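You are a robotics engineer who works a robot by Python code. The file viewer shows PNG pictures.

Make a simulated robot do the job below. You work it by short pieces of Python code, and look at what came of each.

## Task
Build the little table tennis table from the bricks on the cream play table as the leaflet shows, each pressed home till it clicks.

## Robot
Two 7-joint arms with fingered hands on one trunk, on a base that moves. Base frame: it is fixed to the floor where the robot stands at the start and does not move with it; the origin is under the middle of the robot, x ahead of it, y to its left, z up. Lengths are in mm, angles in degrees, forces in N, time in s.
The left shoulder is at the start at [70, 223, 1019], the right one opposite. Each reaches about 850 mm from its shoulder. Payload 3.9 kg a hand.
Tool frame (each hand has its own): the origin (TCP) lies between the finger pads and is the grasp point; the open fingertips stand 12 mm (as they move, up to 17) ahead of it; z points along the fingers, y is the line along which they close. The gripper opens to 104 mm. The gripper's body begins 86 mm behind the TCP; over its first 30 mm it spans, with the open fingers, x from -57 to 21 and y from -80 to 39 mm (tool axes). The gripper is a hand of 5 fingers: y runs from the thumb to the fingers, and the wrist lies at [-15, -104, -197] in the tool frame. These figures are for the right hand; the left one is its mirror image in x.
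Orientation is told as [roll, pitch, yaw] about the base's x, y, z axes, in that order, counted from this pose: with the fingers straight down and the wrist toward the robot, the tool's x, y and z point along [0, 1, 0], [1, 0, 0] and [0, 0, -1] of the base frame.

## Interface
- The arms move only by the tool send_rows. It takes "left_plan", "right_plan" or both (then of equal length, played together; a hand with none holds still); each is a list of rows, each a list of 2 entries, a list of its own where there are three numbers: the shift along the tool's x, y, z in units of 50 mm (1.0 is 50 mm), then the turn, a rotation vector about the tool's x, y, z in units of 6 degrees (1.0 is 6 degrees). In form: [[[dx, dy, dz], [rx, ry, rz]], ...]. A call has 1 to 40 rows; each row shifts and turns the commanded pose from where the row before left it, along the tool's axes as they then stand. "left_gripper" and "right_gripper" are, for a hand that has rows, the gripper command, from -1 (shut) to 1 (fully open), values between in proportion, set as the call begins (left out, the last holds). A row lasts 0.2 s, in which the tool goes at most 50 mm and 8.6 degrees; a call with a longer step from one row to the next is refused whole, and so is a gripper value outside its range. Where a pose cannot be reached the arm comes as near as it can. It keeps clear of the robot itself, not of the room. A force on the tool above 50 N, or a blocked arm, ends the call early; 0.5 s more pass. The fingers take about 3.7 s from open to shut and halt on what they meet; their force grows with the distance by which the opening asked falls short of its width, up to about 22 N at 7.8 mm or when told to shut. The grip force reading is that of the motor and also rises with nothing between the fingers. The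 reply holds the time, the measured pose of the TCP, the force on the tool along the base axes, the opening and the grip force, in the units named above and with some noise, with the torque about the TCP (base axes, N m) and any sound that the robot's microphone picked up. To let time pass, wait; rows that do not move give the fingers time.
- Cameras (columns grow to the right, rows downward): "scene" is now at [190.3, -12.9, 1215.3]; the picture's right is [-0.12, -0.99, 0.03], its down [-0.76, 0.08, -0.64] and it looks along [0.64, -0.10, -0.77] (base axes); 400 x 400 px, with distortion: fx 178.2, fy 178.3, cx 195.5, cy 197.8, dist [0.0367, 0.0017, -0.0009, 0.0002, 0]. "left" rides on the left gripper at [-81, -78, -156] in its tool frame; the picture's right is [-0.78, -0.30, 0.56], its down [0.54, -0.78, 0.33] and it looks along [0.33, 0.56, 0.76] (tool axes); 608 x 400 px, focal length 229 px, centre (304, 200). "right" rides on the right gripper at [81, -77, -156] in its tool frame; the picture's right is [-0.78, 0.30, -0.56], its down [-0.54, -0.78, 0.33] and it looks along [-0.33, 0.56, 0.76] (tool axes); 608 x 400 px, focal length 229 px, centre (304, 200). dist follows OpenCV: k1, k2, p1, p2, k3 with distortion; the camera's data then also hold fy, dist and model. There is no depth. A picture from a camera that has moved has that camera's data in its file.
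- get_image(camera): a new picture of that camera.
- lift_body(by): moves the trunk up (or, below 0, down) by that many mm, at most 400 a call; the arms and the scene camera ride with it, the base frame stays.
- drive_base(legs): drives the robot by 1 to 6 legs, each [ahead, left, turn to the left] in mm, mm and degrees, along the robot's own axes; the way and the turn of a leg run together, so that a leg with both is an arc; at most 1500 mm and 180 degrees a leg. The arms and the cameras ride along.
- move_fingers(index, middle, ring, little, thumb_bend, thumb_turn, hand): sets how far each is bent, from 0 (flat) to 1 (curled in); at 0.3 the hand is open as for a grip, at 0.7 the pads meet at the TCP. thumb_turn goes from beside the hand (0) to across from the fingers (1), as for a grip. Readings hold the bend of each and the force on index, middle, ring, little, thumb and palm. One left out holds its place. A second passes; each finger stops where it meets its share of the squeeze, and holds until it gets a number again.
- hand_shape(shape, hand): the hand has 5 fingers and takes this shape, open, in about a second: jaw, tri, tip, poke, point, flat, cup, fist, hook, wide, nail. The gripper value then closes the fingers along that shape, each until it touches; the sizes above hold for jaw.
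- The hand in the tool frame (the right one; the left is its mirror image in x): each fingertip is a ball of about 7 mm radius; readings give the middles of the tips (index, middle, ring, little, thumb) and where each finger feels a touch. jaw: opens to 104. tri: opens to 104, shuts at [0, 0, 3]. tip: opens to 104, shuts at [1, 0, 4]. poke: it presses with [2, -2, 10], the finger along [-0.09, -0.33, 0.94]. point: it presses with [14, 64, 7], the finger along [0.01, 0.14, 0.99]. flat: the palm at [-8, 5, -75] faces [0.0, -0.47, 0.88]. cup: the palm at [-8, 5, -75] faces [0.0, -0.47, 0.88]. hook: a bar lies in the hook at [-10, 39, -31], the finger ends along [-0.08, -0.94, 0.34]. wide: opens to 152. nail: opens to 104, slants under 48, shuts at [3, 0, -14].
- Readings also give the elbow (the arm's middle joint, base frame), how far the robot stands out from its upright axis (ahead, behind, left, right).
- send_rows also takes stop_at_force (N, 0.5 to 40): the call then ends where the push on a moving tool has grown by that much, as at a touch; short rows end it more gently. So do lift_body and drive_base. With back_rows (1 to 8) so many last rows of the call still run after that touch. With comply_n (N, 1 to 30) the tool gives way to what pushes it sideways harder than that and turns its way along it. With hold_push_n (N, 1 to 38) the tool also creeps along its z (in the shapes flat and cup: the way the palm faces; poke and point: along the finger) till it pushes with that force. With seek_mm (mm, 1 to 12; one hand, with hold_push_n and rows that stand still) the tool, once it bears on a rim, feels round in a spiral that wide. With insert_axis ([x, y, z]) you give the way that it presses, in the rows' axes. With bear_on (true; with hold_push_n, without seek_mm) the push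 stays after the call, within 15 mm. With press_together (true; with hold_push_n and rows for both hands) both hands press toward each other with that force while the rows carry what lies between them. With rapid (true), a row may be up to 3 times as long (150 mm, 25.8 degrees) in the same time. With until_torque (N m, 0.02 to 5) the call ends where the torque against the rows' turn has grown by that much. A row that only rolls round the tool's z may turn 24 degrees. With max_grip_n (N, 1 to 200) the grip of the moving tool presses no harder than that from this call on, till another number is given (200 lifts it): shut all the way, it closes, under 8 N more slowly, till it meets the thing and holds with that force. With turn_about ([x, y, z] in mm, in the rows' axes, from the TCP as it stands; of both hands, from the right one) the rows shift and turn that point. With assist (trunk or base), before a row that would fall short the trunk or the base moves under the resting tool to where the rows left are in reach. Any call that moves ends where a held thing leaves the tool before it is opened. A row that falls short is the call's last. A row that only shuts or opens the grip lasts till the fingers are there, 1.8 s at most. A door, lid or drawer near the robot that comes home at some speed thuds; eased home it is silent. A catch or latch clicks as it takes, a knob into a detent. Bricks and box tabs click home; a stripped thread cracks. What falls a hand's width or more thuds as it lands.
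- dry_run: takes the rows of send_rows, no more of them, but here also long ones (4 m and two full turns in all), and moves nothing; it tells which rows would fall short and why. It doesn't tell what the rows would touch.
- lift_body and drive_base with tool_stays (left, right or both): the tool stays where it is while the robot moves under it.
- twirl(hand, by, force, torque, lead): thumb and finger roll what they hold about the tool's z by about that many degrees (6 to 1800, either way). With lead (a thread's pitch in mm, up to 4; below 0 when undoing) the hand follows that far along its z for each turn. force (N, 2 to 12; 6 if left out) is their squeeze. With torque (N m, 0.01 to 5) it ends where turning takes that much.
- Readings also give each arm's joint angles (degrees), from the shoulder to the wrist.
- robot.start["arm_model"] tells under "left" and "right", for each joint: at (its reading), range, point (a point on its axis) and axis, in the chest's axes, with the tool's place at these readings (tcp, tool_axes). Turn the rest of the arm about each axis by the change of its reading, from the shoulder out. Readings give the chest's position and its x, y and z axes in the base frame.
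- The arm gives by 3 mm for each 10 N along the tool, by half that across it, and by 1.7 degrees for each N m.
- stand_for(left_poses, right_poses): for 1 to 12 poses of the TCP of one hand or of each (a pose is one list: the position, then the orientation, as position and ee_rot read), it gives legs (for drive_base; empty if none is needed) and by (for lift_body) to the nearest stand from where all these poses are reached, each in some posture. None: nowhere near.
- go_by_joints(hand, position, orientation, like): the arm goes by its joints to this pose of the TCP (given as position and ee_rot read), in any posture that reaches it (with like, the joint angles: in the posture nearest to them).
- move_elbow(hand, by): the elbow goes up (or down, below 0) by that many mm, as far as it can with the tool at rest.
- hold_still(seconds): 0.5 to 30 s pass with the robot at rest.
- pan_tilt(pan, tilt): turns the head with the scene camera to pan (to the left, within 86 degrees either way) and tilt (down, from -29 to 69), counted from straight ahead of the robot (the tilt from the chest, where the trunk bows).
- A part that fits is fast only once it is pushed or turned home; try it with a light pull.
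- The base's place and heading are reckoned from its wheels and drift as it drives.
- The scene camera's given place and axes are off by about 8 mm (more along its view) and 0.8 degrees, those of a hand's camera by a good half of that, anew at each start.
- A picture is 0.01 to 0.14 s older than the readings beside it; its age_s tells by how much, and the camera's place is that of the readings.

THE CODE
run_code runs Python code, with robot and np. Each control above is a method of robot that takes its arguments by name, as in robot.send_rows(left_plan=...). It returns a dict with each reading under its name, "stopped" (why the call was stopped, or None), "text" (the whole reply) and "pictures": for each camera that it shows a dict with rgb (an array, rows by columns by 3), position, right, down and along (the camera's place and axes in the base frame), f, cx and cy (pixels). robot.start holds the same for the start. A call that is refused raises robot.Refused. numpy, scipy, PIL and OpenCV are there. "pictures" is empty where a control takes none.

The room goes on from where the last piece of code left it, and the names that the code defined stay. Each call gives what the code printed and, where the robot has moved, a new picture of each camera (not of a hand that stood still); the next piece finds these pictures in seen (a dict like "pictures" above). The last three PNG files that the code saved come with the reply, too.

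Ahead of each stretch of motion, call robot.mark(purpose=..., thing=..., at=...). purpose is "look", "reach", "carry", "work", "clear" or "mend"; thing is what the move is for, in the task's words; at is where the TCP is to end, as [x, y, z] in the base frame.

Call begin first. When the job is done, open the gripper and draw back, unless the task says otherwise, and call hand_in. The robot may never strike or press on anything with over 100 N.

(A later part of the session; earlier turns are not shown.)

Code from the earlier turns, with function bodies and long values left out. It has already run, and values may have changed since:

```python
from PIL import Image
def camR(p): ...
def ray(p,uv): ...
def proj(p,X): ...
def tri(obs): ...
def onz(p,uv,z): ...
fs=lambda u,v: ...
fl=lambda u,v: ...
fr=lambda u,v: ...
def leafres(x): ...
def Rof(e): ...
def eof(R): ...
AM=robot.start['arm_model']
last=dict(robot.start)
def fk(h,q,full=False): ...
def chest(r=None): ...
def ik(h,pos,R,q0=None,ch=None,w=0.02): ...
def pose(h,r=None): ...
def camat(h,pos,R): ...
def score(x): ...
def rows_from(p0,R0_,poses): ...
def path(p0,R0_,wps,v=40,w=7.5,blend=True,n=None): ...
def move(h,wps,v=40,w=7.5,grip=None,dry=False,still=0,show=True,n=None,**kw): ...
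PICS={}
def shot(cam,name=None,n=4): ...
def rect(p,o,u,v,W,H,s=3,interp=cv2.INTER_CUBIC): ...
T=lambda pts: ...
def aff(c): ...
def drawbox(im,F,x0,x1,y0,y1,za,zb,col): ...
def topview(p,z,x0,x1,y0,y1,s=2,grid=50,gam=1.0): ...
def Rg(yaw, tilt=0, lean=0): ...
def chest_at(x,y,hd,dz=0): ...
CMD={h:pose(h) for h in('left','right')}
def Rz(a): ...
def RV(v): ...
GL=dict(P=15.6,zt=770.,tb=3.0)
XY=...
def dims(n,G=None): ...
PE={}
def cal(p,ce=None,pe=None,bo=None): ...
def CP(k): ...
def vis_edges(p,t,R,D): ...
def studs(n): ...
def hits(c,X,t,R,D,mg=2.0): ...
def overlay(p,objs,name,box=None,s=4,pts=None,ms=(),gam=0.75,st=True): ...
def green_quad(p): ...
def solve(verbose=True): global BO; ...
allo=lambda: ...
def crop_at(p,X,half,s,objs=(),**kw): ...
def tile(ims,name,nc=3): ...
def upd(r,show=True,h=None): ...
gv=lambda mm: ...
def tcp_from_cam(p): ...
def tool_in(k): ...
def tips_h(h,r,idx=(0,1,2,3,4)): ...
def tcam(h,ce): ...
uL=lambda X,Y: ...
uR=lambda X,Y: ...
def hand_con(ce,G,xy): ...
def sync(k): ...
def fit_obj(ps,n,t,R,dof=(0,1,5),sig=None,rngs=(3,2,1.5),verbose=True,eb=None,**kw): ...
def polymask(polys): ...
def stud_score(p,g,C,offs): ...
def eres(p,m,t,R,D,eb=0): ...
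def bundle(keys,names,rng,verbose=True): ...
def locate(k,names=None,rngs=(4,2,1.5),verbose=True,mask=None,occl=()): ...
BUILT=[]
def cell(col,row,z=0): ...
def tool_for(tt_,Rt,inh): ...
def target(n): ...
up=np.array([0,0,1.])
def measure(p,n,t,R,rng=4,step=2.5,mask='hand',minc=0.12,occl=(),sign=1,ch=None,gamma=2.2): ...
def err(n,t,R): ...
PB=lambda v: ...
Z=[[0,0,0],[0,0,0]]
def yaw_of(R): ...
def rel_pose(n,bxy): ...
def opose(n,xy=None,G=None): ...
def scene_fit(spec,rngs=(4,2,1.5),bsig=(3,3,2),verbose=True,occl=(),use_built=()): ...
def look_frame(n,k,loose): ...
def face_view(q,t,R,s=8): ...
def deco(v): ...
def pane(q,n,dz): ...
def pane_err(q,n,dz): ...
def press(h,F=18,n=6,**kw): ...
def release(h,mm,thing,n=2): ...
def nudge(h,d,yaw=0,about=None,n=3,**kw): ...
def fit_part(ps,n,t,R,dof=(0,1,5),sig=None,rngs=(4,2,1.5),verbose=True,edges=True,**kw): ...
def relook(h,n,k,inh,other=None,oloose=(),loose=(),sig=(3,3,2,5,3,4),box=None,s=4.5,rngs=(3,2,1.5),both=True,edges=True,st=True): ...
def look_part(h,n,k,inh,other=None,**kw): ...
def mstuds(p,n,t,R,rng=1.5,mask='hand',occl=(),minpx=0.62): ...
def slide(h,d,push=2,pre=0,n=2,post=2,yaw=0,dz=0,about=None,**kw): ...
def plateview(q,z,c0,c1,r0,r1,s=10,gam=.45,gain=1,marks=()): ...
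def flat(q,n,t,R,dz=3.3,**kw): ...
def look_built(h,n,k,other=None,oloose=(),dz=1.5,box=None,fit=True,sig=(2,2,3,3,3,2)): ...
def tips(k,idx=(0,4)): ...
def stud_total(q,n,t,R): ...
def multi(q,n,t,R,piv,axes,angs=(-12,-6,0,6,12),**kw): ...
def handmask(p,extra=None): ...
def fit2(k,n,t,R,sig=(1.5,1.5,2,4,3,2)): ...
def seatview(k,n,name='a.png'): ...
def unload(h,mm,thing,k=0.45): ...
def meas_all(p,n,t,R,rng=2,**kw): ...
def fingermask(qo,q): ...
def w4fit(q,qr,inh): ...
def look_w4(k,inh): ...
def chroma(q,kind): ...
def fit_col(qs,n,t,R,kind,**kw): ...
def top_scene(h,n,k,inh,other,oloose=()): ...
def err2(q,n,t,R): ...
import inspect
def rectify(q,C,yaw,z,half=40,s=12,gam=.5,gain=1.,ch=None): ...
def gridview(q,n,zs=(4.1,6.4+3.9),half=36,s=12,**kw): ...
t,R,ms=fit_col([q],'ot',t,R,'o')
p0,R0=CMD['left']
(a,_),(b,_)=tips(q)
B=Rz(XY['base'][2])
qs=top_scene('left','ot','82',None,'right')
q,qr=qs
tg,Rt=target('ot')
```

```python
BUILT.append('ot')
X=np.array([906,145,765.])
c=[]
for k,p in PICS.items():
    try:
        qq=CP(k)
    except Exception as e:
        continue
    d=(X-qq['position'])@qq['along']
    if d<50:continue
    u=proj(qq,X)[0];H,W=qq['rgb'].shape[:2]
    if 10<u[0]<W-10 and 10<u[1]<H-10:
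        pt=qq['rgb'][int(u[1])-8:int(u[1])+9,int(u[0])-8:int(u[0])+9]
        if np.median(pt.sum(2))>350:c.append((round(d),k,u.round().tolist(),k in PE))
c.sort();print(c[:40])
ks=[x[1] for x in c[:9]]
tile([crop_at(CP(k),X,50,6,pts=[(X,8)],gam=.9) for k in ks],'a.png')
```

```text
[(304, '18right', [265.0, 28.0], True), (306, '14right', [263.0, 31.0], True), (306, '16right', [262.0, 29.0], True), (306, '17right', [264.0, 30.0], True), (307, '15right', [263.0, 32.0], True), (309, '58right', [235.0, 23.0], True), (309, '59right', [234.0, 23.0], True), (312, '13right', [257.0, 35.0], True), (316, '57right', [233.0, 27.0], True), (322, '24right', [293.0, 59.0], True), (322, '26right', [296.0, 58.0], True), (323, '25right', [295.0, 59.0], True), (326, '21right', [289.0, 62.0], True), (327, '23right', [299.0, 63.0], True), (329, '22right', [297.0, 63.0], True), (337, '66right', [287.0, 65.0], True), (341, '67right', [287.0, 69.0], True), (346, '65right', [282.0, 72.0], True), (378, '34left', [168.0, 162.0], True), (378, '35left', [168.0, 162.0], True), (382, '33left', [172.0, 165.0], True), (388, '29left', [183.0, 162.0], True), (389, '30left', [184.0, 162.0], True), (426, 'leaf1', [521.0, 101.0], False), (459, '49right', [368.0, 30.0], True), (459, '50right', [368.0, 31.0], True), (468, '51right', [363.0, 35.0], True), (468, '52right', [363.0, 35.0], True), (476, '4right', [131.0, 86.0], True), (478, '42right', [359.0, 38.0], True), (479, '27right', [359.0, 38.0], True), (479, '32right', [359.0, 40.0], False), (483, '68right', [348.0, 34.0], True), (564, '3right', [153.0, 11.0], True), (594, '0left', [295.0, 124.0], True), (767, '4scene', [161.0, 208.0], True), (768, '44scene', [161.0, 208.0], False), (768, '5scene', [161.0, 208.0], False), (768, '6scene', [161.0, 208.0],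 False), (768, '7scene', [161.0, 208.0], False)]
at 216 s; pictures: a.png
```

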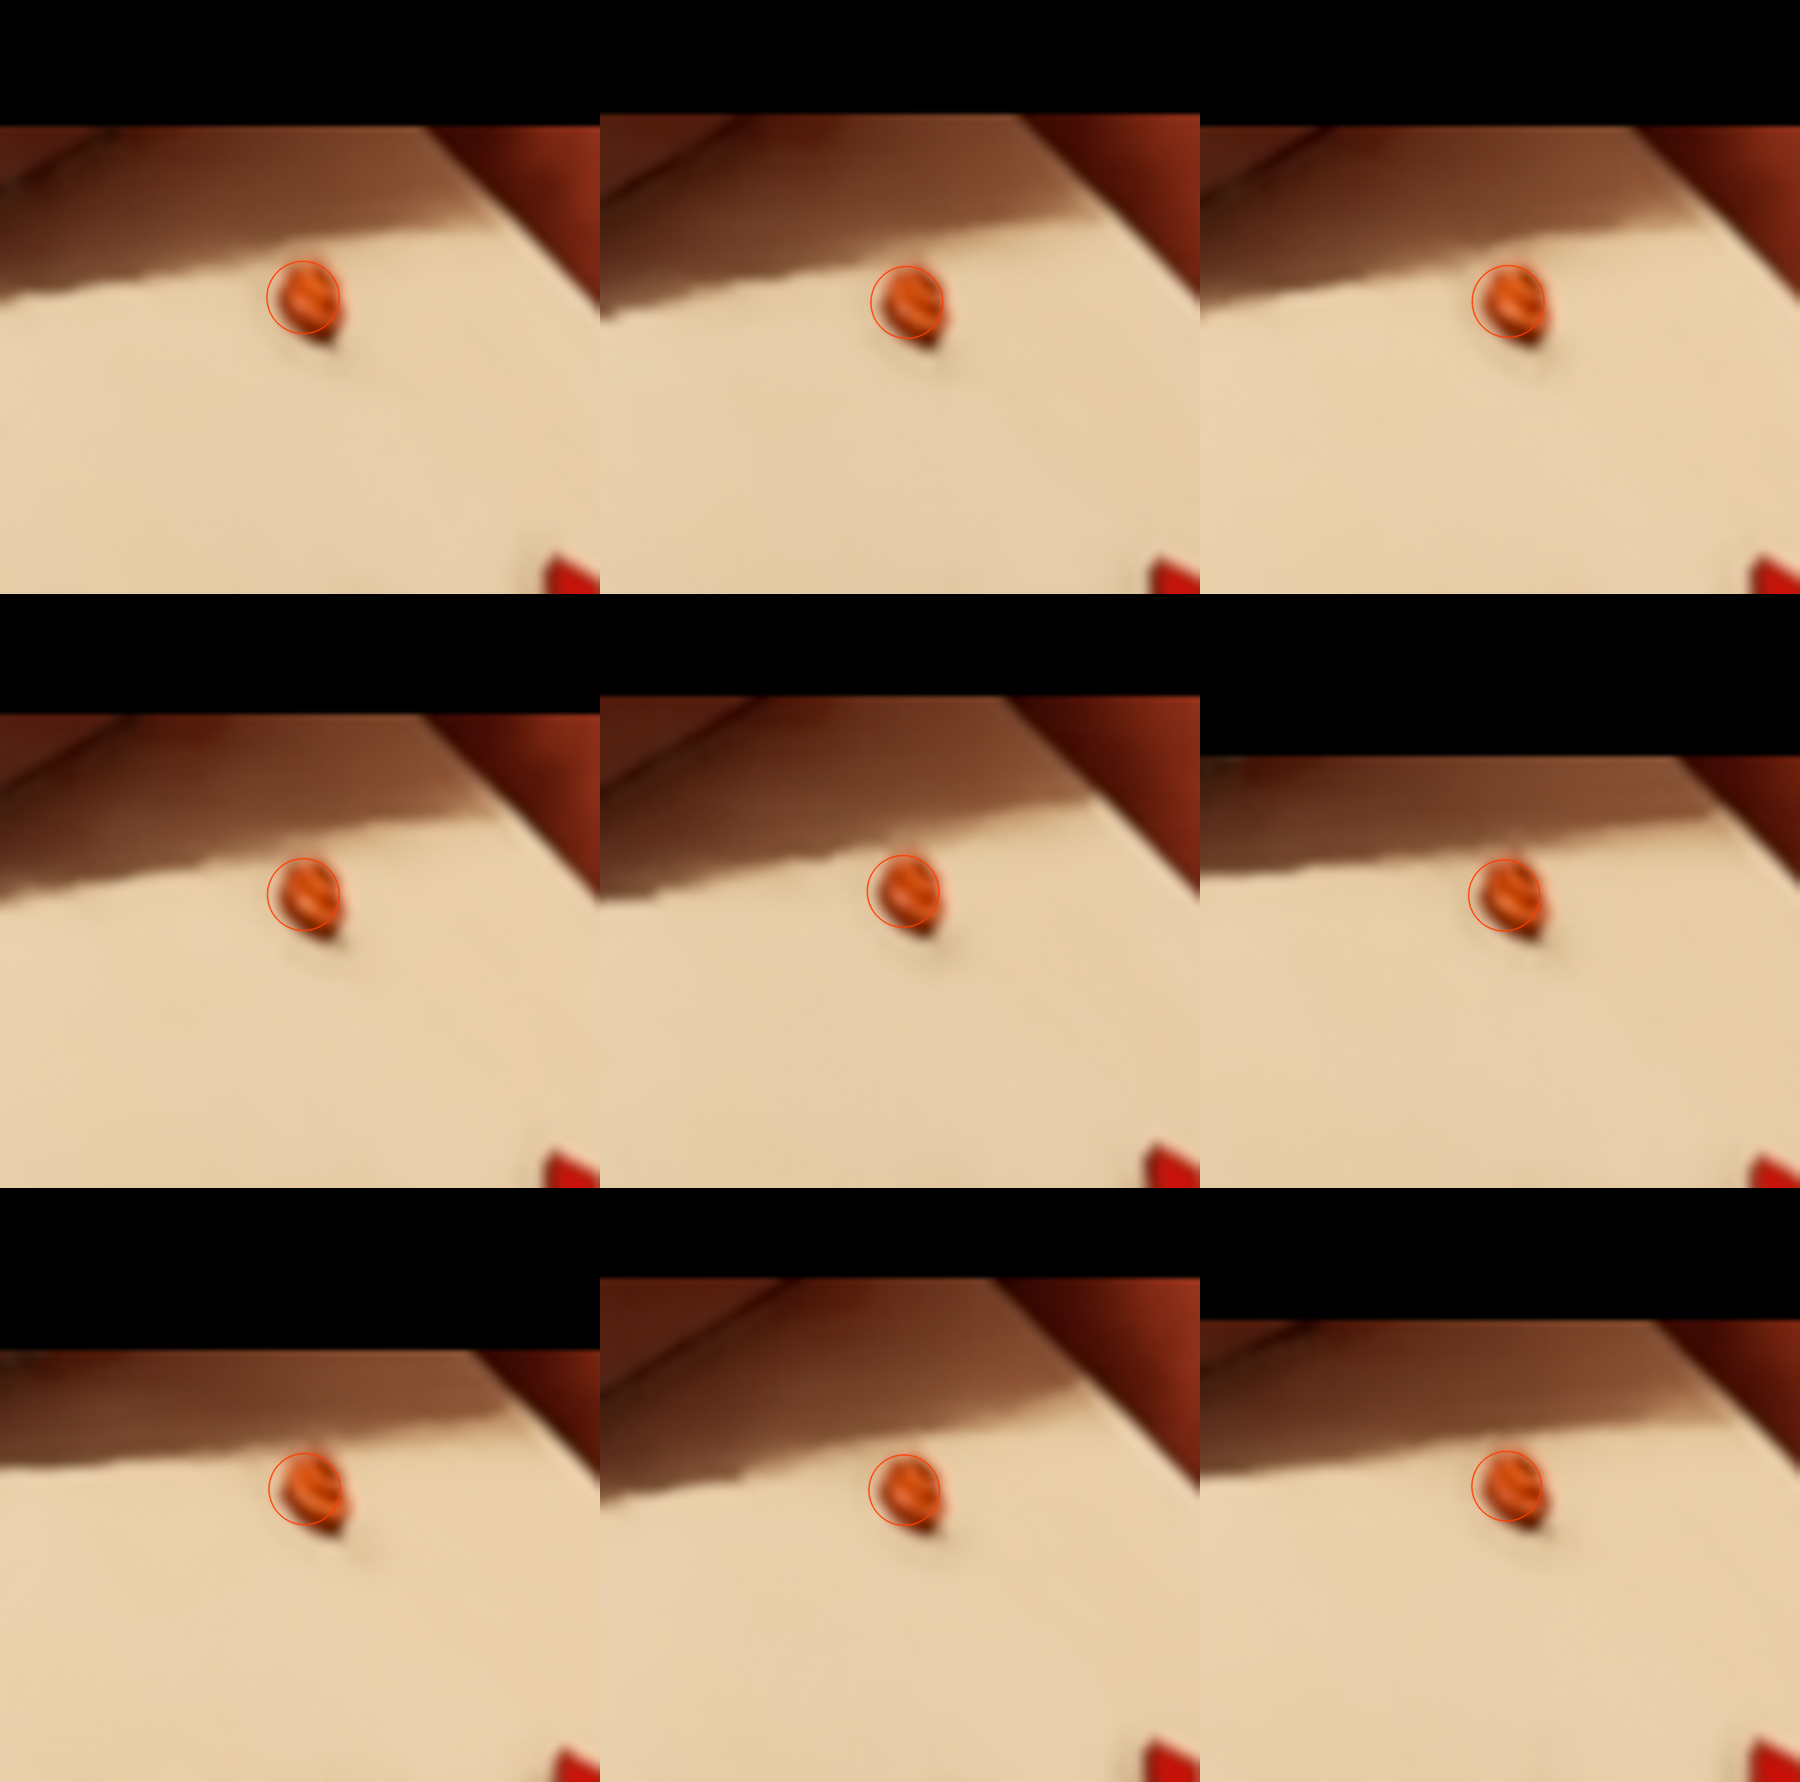

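```python
print([k for k in PICS])
ks=['34left','66right','leaf1','11right']
tile([overlay(CP(k),[],None,s=1.5,pts=[(X,8)],gam=.8) for k in ks],'a.png',2)
shot('scene','82scene',8)
Image.fromarray(overlay(CP('44scene'),[],None,box=(0,120,300,340),s=6,pts=[(X,8)],gam=.9)).save('b.png')
```

```text
['0left', '0right', '0scene', 'leaf1', 'scene1', 'l2', '3left', '3right', '3scene', '4left', '4right', '4scene', '5left', '5right', '5scene', '6right', '6scene', '7right', '7scene', '8right', '8left', '8scene', '9right', '10right', '10left', '11right', '11left', '12right', '12left', '13right', '13left', '14right', '14left', '15right', '15left', '16right', '16left', '17right', '17left', '18right', '18left', '19right', '19left', '20right', '20left', '21right', '21left', '22right', '22left', '23right', '23left', '24right', '24left', '25right', '25left', '26right', '26left', '27right', '27left', '27scene', '28left', '29left', '30left', '31left', '32right', '32left', '32scene', '33left', '34left', '35left', '36left', '37left', '37right', '38left', '38right', '38b', '39left', '39right', '40left', '40right', '41left', '41right', '42left', '42right', '43left', '43right', '44right', '44left', '44scene', '45right', '46right', '47right', '47scene', '48right', '49right', '50right', '51right', '52right', '53right', '54right', '55right', '56right', '56scene', '57right', '57left', '58right', '58left', '59right', '59left', '60right', '60left', '61right', '62right', '63right', '64right', '65right', '65left', '66right', '66left', '67right', '67left', '68right', '68left', '69left', '70left', '70right', '71left', '71right', '72left', '72right', '73left', '73right', '74left', '75left', '76left', '77left', '77right', '78left', '78right', '79left', '79right', '80left', '80right', '81left', '81right',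 '82left', '82right']
at 216 s; pictures: a.png, b.png
```

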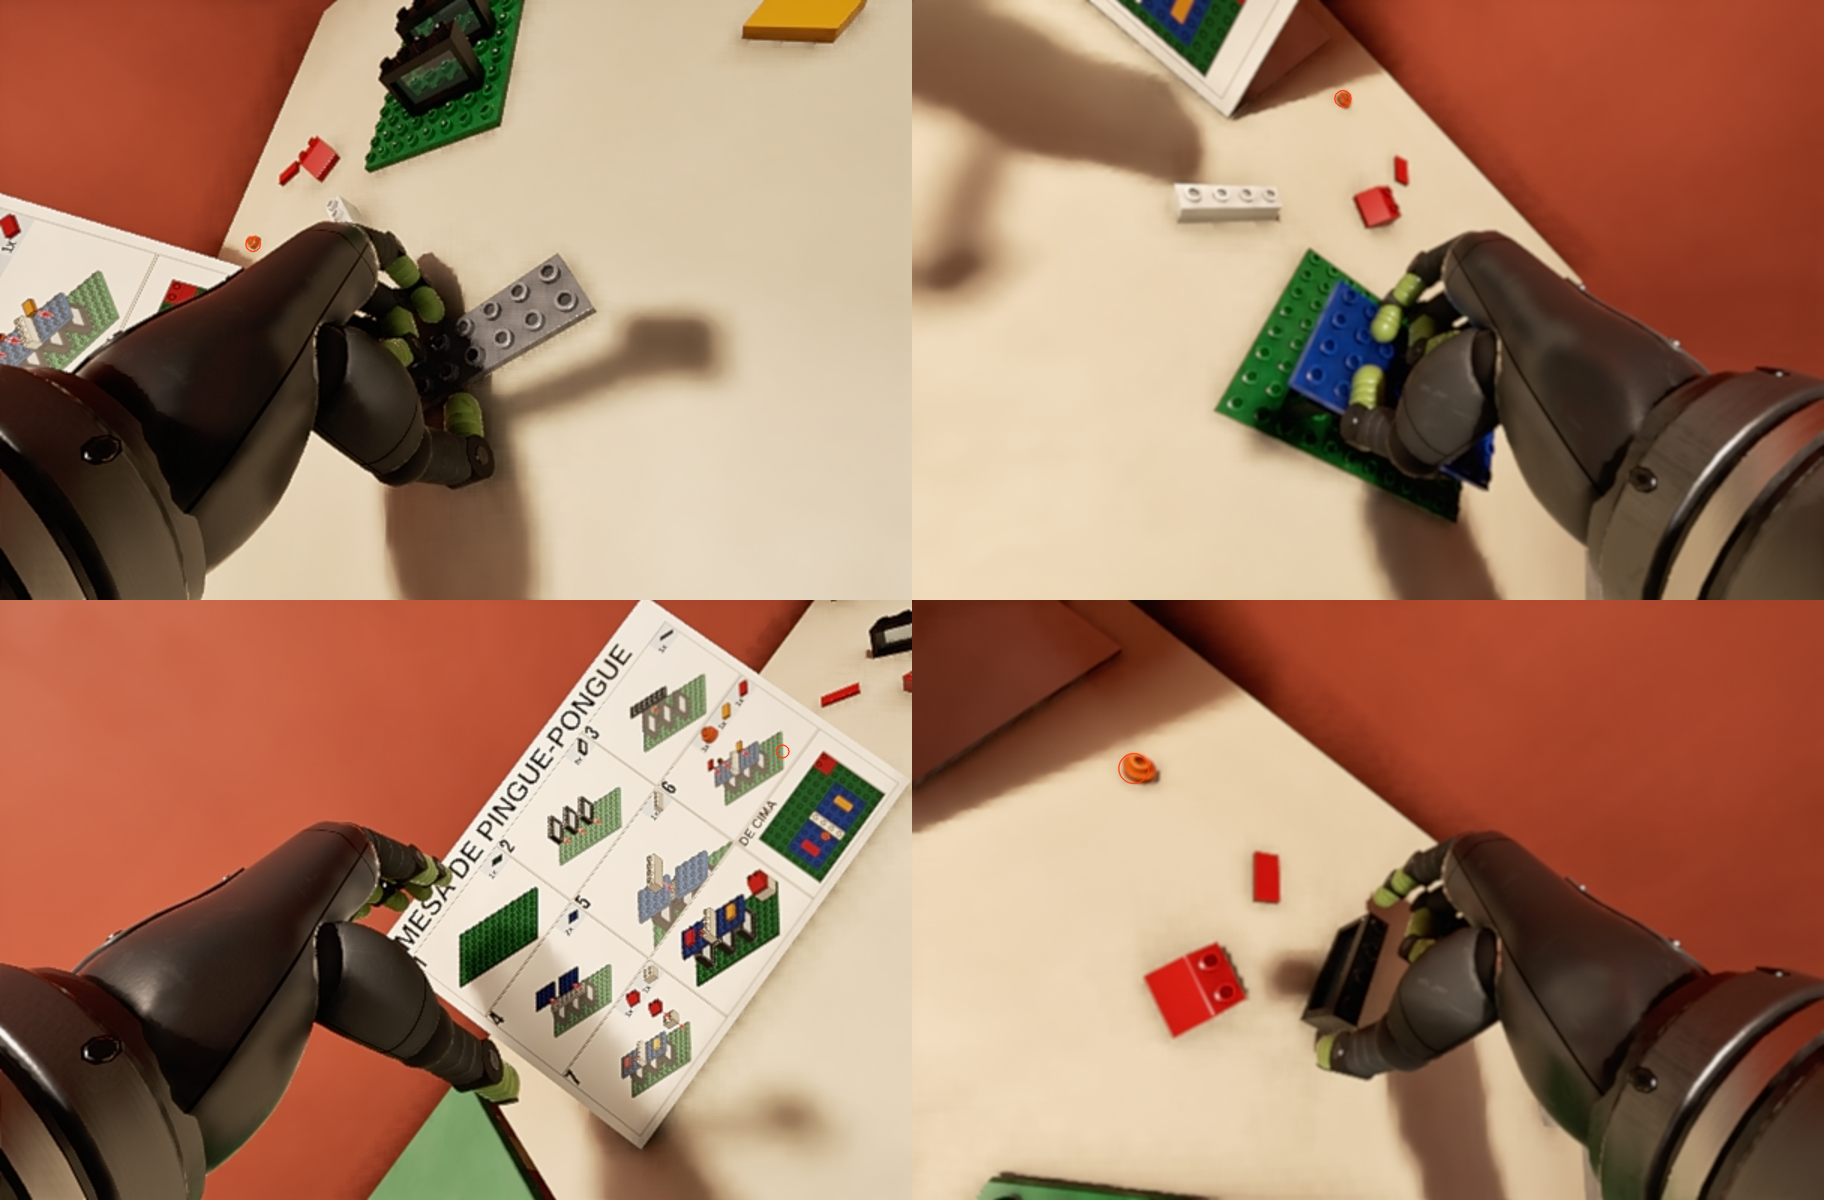

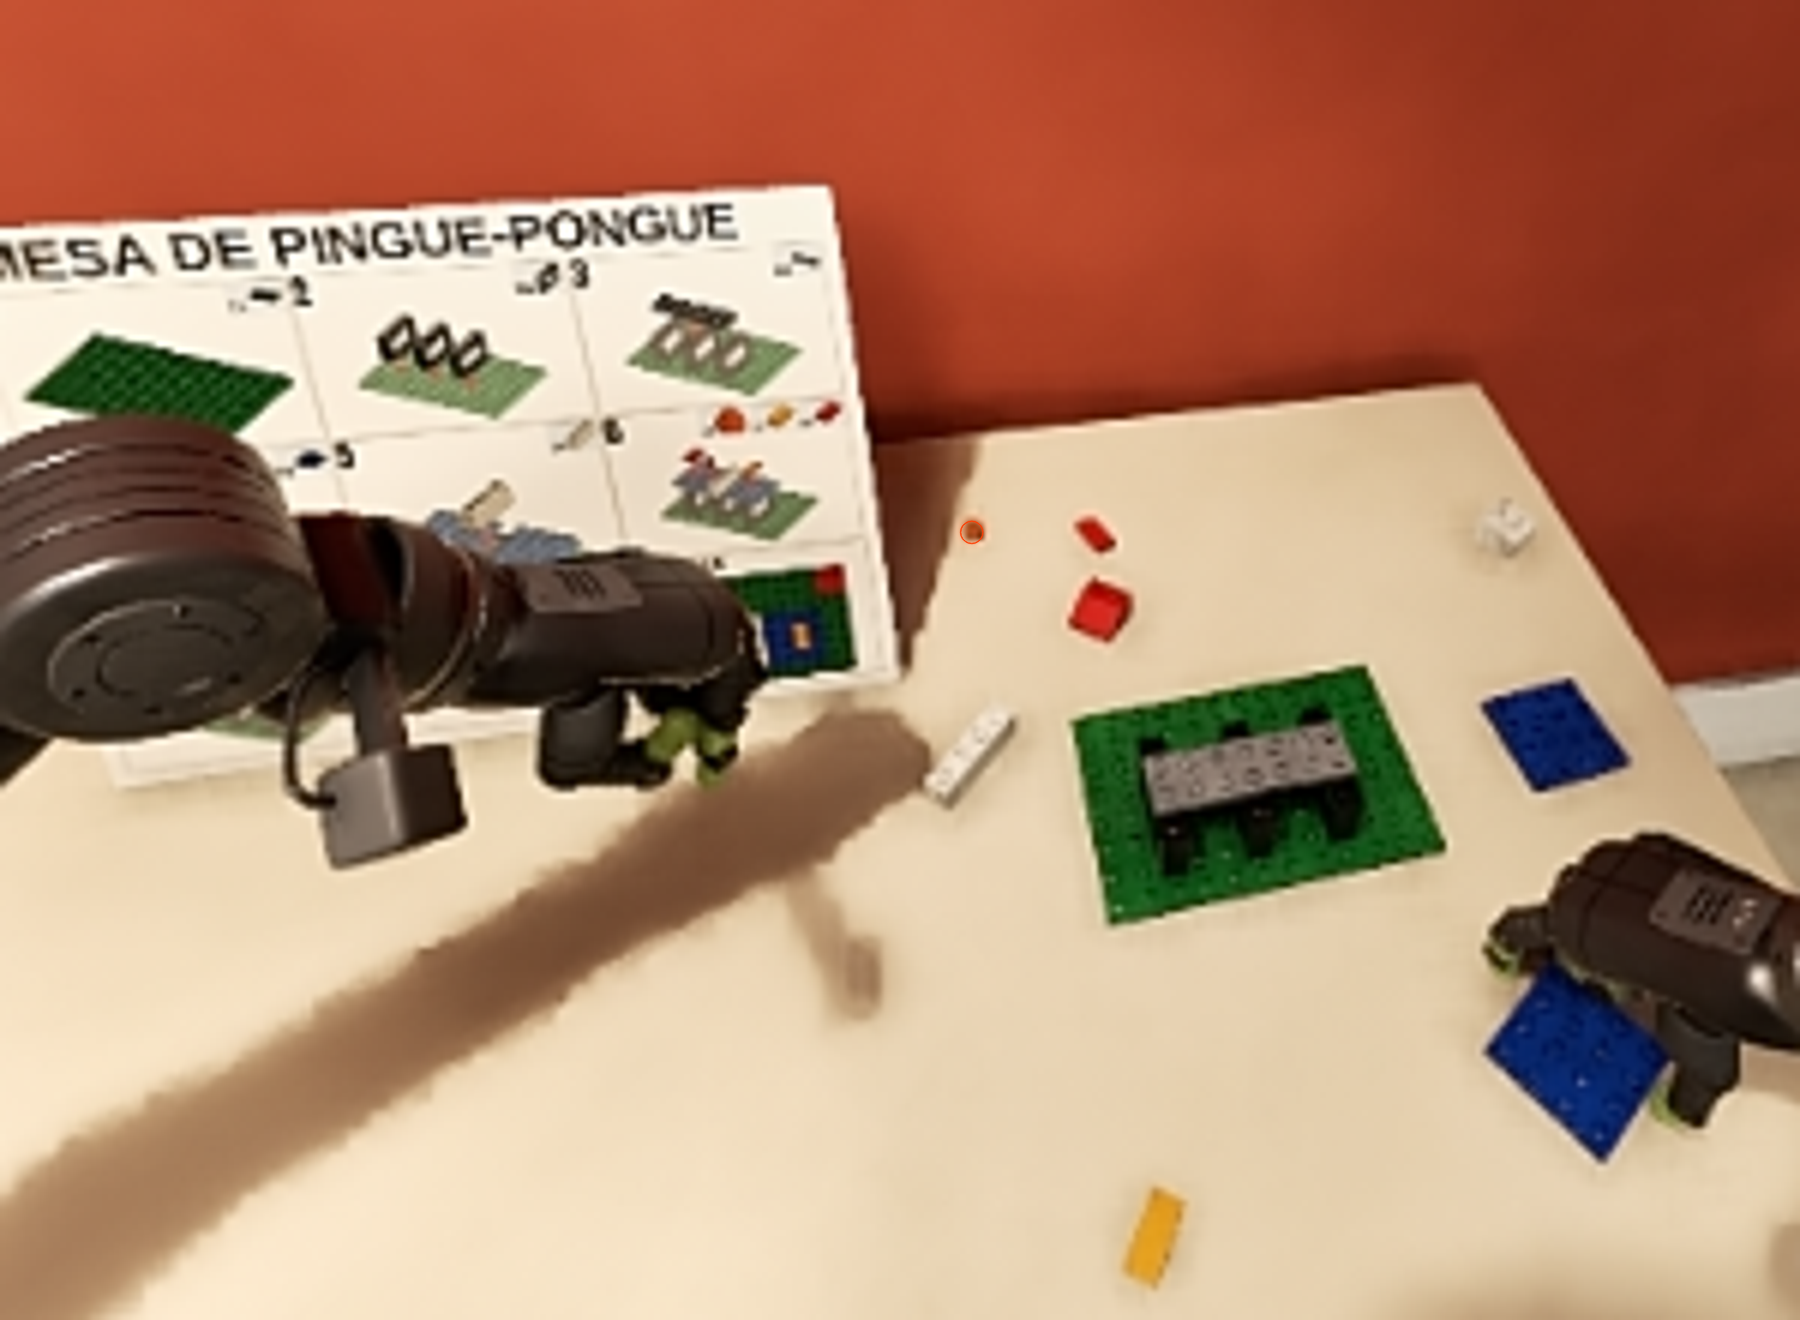

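```python
zt=GL['zt']
BR=onz(CP('66right'),(212,77.3),zt);BK=onz(CP('11right'),(139.3,35.3),zt);print(BR,BK,onz(CP('66right'),(280.7,26.7),zt),onz(CP('44scene'),(900/6,120+682/6),zt),onz(CP('44scene'),(118/6,120+788/6),zt))
print(tri([(CP('44scene'),(138,151.2)),(CP('leaf1'),(430,-4))]))
print('ball',[onz(CP(k),u,zt+4) for k,u in [('11right',(150.6,111.8))]])
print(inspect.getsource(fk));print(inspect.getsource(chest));print(AM['left'])
print({k:v for k,v in last.items() if k!='text'})
```

```text
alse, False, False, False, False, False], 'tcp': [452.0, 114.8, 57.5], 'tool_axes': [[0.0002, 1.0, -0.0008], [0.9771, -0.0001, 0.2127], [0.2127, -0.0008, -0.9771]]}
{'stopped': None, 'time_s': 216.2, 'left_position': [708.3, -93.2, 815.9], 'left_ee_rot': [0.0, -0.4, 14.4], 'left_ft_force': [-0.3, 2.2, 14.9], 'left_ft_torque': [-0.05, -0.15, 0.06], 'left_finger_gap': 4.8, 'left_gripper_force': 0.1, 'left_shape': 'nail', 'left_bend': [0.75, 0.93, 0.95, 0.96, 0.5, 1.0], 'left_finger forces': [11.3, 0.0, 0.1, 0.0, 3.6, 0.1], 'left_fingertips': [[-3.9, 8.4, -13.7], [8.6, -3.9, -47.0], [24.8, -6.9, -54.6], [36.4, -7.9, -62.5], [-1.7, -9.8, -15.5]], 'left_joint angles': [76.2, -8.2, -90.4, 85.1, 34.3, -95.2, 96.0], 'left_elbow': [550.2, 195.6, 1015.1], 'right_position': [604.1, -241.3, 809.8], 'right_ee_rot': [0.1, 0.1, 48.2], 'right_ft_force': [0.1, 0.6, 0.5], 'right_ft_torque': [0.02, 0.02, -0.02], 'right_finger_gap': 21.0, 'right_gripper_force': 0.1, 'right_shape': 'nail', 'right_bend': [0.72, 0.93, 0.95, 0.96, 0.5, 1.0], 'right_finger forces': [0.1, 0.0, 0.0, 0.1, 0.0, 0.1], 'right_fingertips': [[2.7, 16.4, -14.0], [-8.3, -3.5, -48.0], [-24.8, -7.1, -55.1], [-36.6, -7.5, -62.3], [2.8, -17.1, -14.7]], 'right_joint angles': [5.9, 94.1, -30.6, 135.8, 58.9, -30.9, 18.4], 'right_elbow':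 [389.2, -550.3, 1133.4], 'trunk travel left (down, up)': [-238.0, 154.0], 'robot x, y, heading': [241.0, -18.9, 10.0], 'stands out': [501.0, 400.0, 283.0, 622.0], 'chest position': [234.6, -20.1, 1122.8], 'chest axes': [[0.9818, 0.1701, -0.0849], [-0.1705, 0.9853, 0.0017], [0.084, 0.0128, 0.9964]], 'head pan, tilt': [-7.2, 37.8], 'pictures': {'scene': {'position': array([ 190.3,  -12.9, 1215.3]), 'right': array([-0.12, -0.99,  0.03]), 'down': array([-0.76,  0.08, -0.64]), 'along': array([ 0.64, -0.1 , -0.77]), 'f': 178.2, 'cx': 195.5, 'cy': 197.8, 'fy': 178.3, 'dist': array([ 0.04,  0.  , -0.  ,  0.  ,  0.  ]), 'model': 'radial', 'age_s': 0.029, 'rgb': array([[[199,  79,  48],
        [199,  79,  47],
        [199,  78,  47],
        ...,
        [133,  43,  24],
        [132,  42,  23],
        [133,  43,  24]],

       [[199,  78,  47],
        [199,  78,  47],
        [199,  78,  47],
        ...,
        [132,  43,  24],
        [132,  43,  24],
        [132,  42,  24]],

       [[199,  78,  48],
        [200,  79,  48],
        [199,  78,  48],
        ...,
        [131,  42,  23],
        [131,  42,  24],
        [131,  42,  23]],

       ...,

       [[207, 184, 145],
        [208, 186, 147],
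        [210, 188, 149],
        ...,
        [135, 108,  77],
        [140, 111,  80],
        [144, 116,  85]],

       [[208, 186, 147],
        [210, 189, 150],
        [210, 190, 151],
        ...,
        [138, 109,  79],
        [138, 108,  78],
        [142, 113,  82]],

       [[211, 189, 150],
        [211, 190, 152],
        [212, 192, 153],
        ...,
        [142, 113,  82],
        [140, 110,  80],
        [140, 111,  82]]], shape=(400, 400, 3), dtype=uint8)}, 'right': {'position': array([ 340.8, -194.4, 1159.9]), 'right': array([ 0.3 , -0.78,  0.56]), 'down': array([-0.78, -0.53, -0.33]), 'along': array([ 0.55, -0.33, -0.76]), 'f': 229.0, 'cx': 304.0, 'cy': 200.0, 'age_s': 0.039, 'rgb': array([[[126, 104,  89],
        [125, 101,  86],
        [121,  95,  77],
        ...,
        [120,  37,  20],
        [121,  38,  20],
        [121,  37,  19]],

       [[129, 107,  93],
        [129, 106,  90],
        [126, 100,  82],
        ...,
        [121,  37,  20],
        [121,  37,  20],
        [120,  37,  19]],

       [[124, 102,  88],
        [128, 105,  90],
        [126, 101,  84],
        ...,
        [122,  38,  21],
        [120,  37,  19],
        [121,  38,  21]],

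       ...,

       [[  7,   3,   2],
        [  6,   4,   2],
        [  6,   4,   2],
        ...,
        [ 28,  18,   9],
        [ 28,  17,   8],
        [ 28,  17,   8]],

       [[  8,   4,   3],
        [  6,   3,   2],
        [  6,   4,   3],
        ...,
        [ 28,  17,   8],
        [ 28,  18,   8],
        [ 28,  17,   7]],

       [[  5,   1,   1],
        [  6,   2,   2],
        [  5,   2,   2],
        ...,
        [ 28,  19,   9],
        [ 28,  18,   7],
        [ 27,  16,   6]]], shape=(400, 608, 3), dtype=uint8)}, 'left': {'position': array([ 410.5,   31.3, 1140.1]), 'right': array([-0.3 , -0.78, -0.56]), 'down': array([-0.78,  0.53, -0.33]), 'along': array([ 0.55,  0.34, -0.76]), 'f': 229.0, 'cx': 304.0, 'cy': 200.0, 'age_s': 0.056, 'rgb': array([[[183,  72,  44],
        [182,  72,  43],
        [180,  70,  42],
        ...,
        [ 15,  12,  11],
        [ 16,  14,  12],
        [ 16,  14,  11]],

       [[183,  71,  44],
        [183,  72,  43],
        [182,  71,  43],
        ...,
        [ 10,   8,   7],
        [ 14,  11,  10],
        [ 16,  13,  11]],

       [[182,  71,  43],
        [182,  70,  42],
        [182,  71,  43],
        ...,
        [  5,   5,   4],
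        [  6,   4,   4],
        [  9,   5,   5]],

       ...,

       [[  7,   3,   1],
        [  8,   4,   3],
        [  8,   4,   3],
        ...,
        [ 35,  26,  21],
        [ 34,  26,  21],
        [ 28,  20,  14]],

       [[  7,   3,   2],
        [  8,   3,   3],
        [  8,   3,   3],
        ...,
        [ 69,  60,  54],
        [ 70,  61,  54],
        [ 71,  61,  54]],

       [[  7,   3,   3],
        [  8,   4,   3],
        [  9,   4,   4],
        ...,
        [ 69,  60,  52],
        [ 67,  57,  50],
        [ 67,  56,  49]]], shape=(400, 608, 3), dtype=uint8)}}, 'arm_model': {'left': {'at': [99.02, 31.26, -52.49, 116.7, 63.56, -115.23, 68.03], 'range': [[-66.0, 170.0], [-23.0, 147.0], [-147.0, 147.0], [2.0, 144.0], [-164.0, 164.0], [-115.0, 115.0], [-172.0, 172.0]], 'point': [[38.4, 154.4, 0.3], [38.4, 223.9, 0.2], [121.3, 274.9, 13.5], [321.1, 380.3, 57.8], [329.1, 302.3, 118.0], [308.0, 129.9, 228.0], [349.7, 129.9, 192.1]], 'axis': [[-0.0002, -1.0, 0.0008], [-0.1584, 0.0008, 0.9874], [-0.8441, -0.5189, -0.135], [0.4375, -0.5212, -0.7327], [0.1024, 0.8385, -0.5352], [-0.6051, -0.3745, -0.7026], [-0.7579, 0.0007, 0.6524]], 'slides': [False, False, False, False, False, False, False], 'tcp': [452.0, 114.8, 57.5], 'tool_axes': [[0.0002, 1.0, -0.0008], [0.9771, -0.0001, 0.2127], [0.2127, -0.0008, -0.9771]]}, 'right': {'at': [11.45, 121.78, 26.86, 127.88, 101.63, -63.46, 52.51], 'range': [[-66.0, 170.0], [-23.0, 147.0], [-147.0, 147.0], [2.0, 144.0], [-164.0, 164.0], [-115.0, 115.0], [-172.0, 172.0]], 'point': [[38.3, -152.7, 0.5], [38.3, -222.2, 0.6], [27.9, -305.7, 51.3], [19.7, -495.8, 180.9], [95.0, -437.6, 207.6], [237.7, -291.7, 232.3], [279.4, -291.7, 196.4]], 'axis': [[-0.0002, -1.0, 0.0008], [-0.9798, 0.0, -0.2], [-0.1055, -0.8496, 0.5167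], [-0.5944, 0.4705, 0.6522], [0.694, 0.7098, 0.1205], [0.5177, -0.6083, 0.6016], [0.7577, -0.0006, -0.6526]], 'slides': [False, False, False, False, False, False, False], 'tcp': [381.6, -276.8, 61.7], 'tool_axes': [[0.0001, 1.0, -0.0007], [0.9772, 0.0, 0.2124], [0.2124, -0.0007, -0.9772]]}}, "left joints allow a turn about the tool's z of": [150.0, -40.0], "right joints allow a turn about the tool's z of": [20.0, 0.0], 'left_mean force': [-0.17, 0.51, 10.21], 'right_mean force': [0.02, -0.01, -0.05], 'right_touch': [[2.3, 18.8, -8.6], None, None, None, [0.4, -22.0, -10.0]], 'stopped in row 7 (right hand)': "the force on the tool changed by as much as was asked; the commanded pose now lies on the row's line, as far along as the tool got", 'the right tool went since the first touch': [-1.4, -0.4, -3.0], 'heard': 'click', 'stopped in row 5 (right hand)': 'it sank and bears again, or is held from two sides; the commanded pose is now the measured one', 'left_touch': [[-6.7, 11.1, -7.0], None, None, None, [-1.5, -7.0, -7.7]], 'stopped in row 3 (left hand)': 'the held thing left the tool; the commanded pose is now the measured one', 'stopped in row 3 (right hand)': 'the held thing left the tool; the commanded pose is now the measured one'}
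at 216 s; pictures: none, as the robot has not moved
```

```python
print(BR,BK,onz(CP('66right'),(280.7,26.7),zt),onz(CP('44scene'),(900/6,120+682/6),zt),onz(CP('44scene'),(118/6,120+788/6),zt))
print(tri([(CP('44scene'),(138,151.2)),(CP('leaf1'),(430,-4))]))
print('ball',[onz(CP(k),u,zt+4) for k,u in [('11right',(150.6,111.8))]])
```

```text
[783.5  168.73 760.08] [963.74 207.04 760.08] [968.12 205.86 760.08] [776.48 165.92 760.08] [688.8  580.33 760.08]
(array([ 924.43,  198.31, 1023.5 ]), [0.4, 0.9])
ball [array([908.57, 144.33, 764.08])]
at 216 s; pictures: none, as the robot has not moved
```

```python
for k in ['44left','57left','66left','70left','72left']:
    p=PICS[k];print(k,p['read']['left_position'],p['read']['left_ee_rot'],p['read']['right_position'],p['read']['right_ee_rot'],p['read']['right_shape'],p['read']['right_finger_gap'])
tile([overlay(CP(k),[],None,s=1.5,gam=.7) for k in ['66left','70left','72left','72right']],'a.png',2)
for yaw in (20,30,40):
    for tl in (0,-6,6):
        R_=Rg(yaw,tl);qq,e=ik('right',[908,144,753],R_);print(yaw,tl,R_[:,2].round(2),qq.round(0),round(e,1))
qq,e=ik('right',[909,55,753],Rg(38));print(qq,e)
print(robot.stand_for(right_poses=[[908,144,753,0,0,30],[909,55,753,0,0,38]])['text'])
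```

```text
44left [640.9, 204.8, 884.2] [-0.2, 1.5, -42.2] [584.7, -207.8, 783.7] [0.0, 0.3, 46.4] nail 72.0
57left [641.8, 205.9, 884.2] [-0.4, 1.5, -42.2] [704.7, -89.9, 825.3] [-0.1, -0.3, 14.6] nail 15.8
66left [640.9, 207.0, 883.5] [-0.4, 1.5, -42.3] [686.2, -12.5, 815.9] [-0.1, 0.5, 15.9] nail 15.9
70left [698.3, -47.8, 842.8] [-0.2, 0.1, 17.1] [603.5, -240.4, 809.5] [0.1, 0.2, 48.2] nail 21.0
72left [696.3, -49.7, 830.0] [-0.3, 0.2, 15.8] [603.3, -240.9, 809.3] [0.1, 0.2, 48.2] nail 21.0
20 0 [ 0.  0. -1.] [ 71. -13. -57.  24.  29. -49.  30.] 0.1
20 -6 [ 0.04 -0.1  -0.99] [ 73. -17. -59.  16.  26. -49.  30.] 0.2
20 6 [-0.04  0.1  -0.99] [ 69. -10. -54.  28.  33. -48.  28.] 0.1
30 0 [ 0.  0. -1.] [ 71. -11. -55.  23.  36. -46.  14.] 0.1
30 -6 [ 0.05 -0.09 -0.99] [ 72. -13. -57.  23.  31. -48.  17.] 0.1
30 6 [-0.05  0.09 -0.99] [ 71. -10. -51.  22.  43. -45.   9.] 0.1
40 0 [ 0.  0. -1.] [ 73. -13. -50.  17.  46. -44.  -6.] 0.2
40 -6 [ 0.07 -0.08 -0.99] [ 71. -12. -55.  23.  39. -46.   1.] 0.1
40 6 [-0.07  0.08 -0.99] [ 75. -14. -44.   8.  53. -42. -16.] 2.0
[ 64.25   7.21 -54.26  48.18  45.19 -53.1    3.63] 0.039322230779975535
legs: [[0.0, 0.0, 15.0]]
by: -100.0
at 216 s; pictures: scene, a.png
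```

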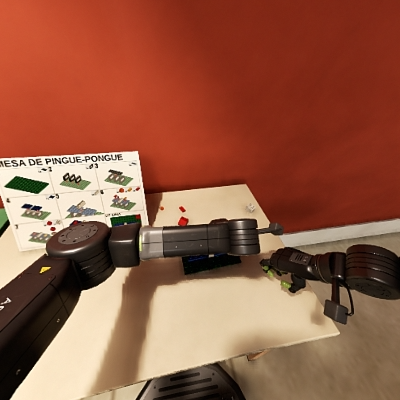

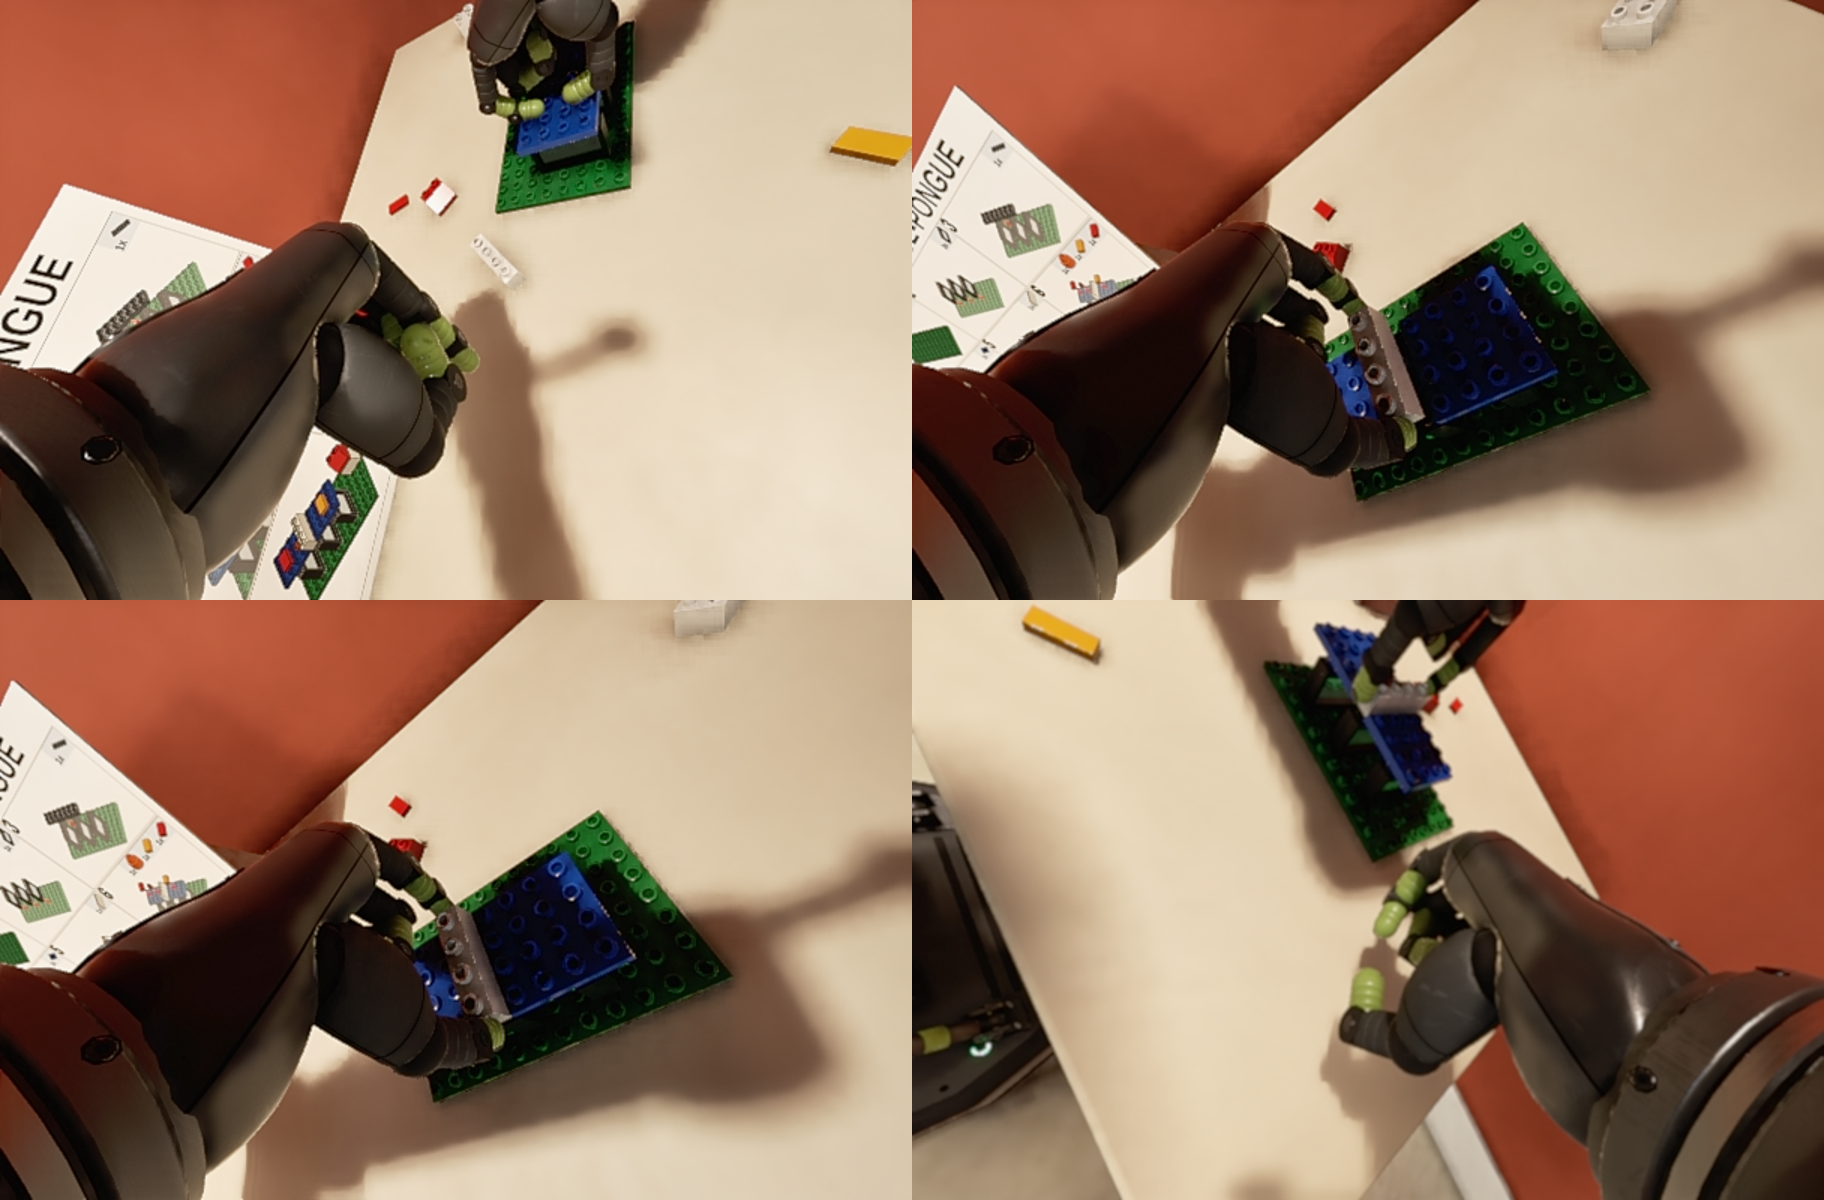

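```python
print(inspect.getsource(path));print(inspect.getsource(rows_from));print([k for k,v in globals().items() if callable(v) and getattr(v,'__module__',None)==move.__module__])
sync(q);sync(qr)
BALL=np.array([908.3,144.3,zt])
pl,Rl=CMD['left'];pr,Rr=CMD['right']
pl=pl-up*6  # the arm is pressed back by the load
parkL=target('ball')[0]+PB([0,195,0]);parkL[2]=855;print(parkL)
Rb=Rg(28,-5)
psl=path(pl,Rl,[(pl+up*16,Rl),(pl+up*48+PB([0,15,0]),Rl),(parkL,Rg(-36))],40,7.5)
psr=path(pr,Rr,[(np.array([700,-245,860.]),Rg(46)),(np.array([810,-150,875.]),Rg(40)),(np.array([890,40,840.]),Rg(32,-3)),(BALL+[0,-22,32],Rb),(BALL+[0,-3,-7],Rb)],40,7.5)
print(len(psl),len(psr))
rl=rows_from(pl,Rl,psl);rr=rows_from(pr,Rr,psr);n=max(len(rl),len(rr))
r=robot.dry_run(left_plan=rl+[Z]*(n-len(rl)),right_plan=[Z]*(n-len(rr))+rr);print(r['text'])
```

```text
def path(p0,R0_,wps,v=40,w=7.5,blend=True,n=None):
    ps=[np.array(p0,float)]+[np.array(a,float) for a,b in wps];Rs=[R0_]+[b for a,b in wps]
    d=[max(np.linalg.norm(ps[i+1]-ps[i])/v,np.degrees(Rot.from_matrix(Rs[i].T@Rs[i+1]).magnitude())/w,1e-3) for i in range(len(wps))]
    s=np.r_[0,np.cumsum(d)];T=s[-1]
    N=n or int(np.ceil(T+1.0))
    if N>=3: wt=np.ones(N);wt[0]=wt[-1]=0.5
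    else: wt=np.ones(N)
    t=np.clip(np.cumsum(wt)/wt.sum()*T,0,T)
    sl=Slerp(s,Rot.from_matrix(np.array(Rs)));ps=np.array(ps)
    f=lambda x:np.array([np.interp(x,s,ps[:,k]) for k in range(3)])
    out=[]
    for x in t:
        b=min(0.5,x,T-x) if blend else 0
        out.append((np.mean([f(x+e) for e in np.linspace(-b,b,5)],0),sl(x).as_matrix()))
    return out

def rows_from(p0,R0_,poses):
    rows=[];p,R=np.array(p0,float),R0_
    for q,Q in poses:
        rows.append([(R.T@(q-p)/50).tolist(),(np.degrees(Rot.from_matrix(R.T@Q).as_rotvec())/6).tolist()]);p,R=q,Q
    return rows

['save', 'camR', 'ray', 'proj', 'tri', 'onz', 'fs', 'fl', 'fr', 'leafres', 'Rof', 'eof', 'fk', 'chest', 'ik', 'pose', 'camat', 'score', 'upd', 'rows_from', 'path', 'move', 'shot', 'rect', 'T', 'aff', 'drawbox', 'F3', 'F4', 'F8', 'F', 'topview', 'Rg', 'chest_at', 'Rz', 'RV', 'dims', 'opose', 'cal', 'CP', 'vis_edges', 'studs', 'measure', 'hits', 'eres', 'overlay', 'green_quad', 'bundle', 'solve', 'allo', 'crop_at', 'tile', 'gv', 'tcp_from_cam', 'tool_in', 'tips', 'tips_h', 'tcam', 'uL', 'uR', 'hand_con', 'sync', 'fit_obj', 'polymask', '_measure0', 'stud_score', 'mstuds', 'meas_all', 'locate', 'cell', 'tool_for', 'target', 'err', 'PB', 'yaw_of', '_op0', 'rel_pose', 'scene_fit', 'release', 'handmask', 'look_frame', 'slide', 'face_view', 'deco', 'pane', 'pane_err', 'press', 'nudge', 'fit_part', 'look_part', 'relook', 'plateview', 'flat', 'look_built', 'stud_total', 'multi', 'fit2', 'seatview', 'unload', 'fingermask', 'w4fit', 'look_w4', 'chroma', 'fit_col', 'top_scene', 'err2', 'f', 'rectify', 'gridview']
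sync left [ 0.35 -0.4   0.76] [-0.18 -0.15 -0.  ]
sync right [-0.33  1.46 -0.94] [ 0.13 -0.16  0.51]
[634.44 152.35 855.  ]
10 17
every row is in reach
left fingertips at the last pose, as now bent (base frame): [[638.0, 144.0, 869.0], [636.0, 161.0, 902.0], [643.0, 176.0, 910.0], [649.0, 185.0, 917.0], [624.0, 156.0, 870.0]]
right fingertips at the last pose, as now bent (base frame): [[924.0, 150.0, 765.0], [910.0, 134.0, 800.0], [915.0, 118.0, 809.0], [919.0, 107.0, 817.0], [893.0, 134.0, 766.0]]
at 216 s; pictures: scene
```

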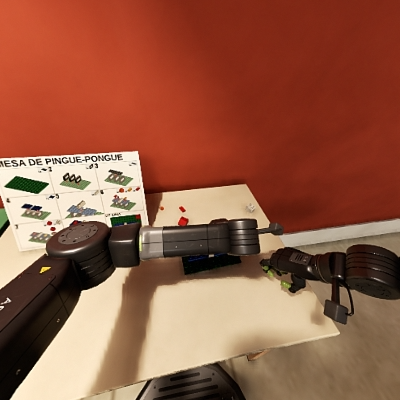

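```python
hov=BALL+[3,-20,18]
psr=path(pr,Rr,[(np.array([665,-200,860.]),Rg(45)),(np.array([780,-80,872.]),Rg(38)),(np.array([890,60,825.]),Rg(31,-3)),(hov,Rb)],40,7.5)
rr=[Z]*3+rows_from(pr,Rr,psr);n=len(rr)
robot.mark(purpose='reach',thing='orange round plate (ball)',at=hov.tolist())
r=upd(robot.send_rows(left_plan=rl+[Z]*(n-len(rl)),right_plan=rr,right_gripper=gv(26),max_grip_n=5))
CMD['left']=psl[-1];CMD['right']=psr[-1]
print(last['right_fingertips'],last['right_joint angles'],last['trunk travel left (down, up)'])
shot('right','83right',16);shot('left','83left',12)
PICS['83right']['mask']=handmask(PICS['83right'])
q=locate('83right',['rt','base'],rngs=(6,3,2))
tile([overlay(q,[('rt',*opose('rt'))],None,s=1.5,pts=[(BALL+4*up,8)]),crop_at(q,BALL,50,8,pts=[(BALL+4*up,8)]+list(tips(q)))],'a.png')
```

```text
left t 221.0 pos [634.7, 151.3, 856.3] rot [-0.4, 0.6, -36.1] F [-0.7, 0.4, 0.0] T [-0.02, -0.01, 0.02] gap 5.7 gf 0.1 ff [0.0, 0.0, 0.0, 0.1, 0.0, 0.1]
right t 221.0 pos [915.9, 121.5, 775.8] rot [-5.1, 0.4, 27.8] F [0.0, 0.4, 0.3] T [0.02, -0.01, 0.0] gap 26.5 gf 0.1 ff [0.1, 0.0, 0.1, 0.0, 0.0, 0.0]
[[1.6, 20.5, -13.9], [-8.3, -3.5, -48.0], [-24.8, -7.1, -55.1], [-36.6, -7.5, -62.3], [2.2, -21.5, -15.1]] [70.5, -5.3, -59.0, 37.3, 31.5, -55.6, 22.4] [-238.0, 154.0]
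83right pe [-0.69  0.32 -0.66  0.03  0.04 -0.01] {'rt': 16, 'base': 0} med 0.1
at 221 s; pictures: scene, right, left, a.png
```

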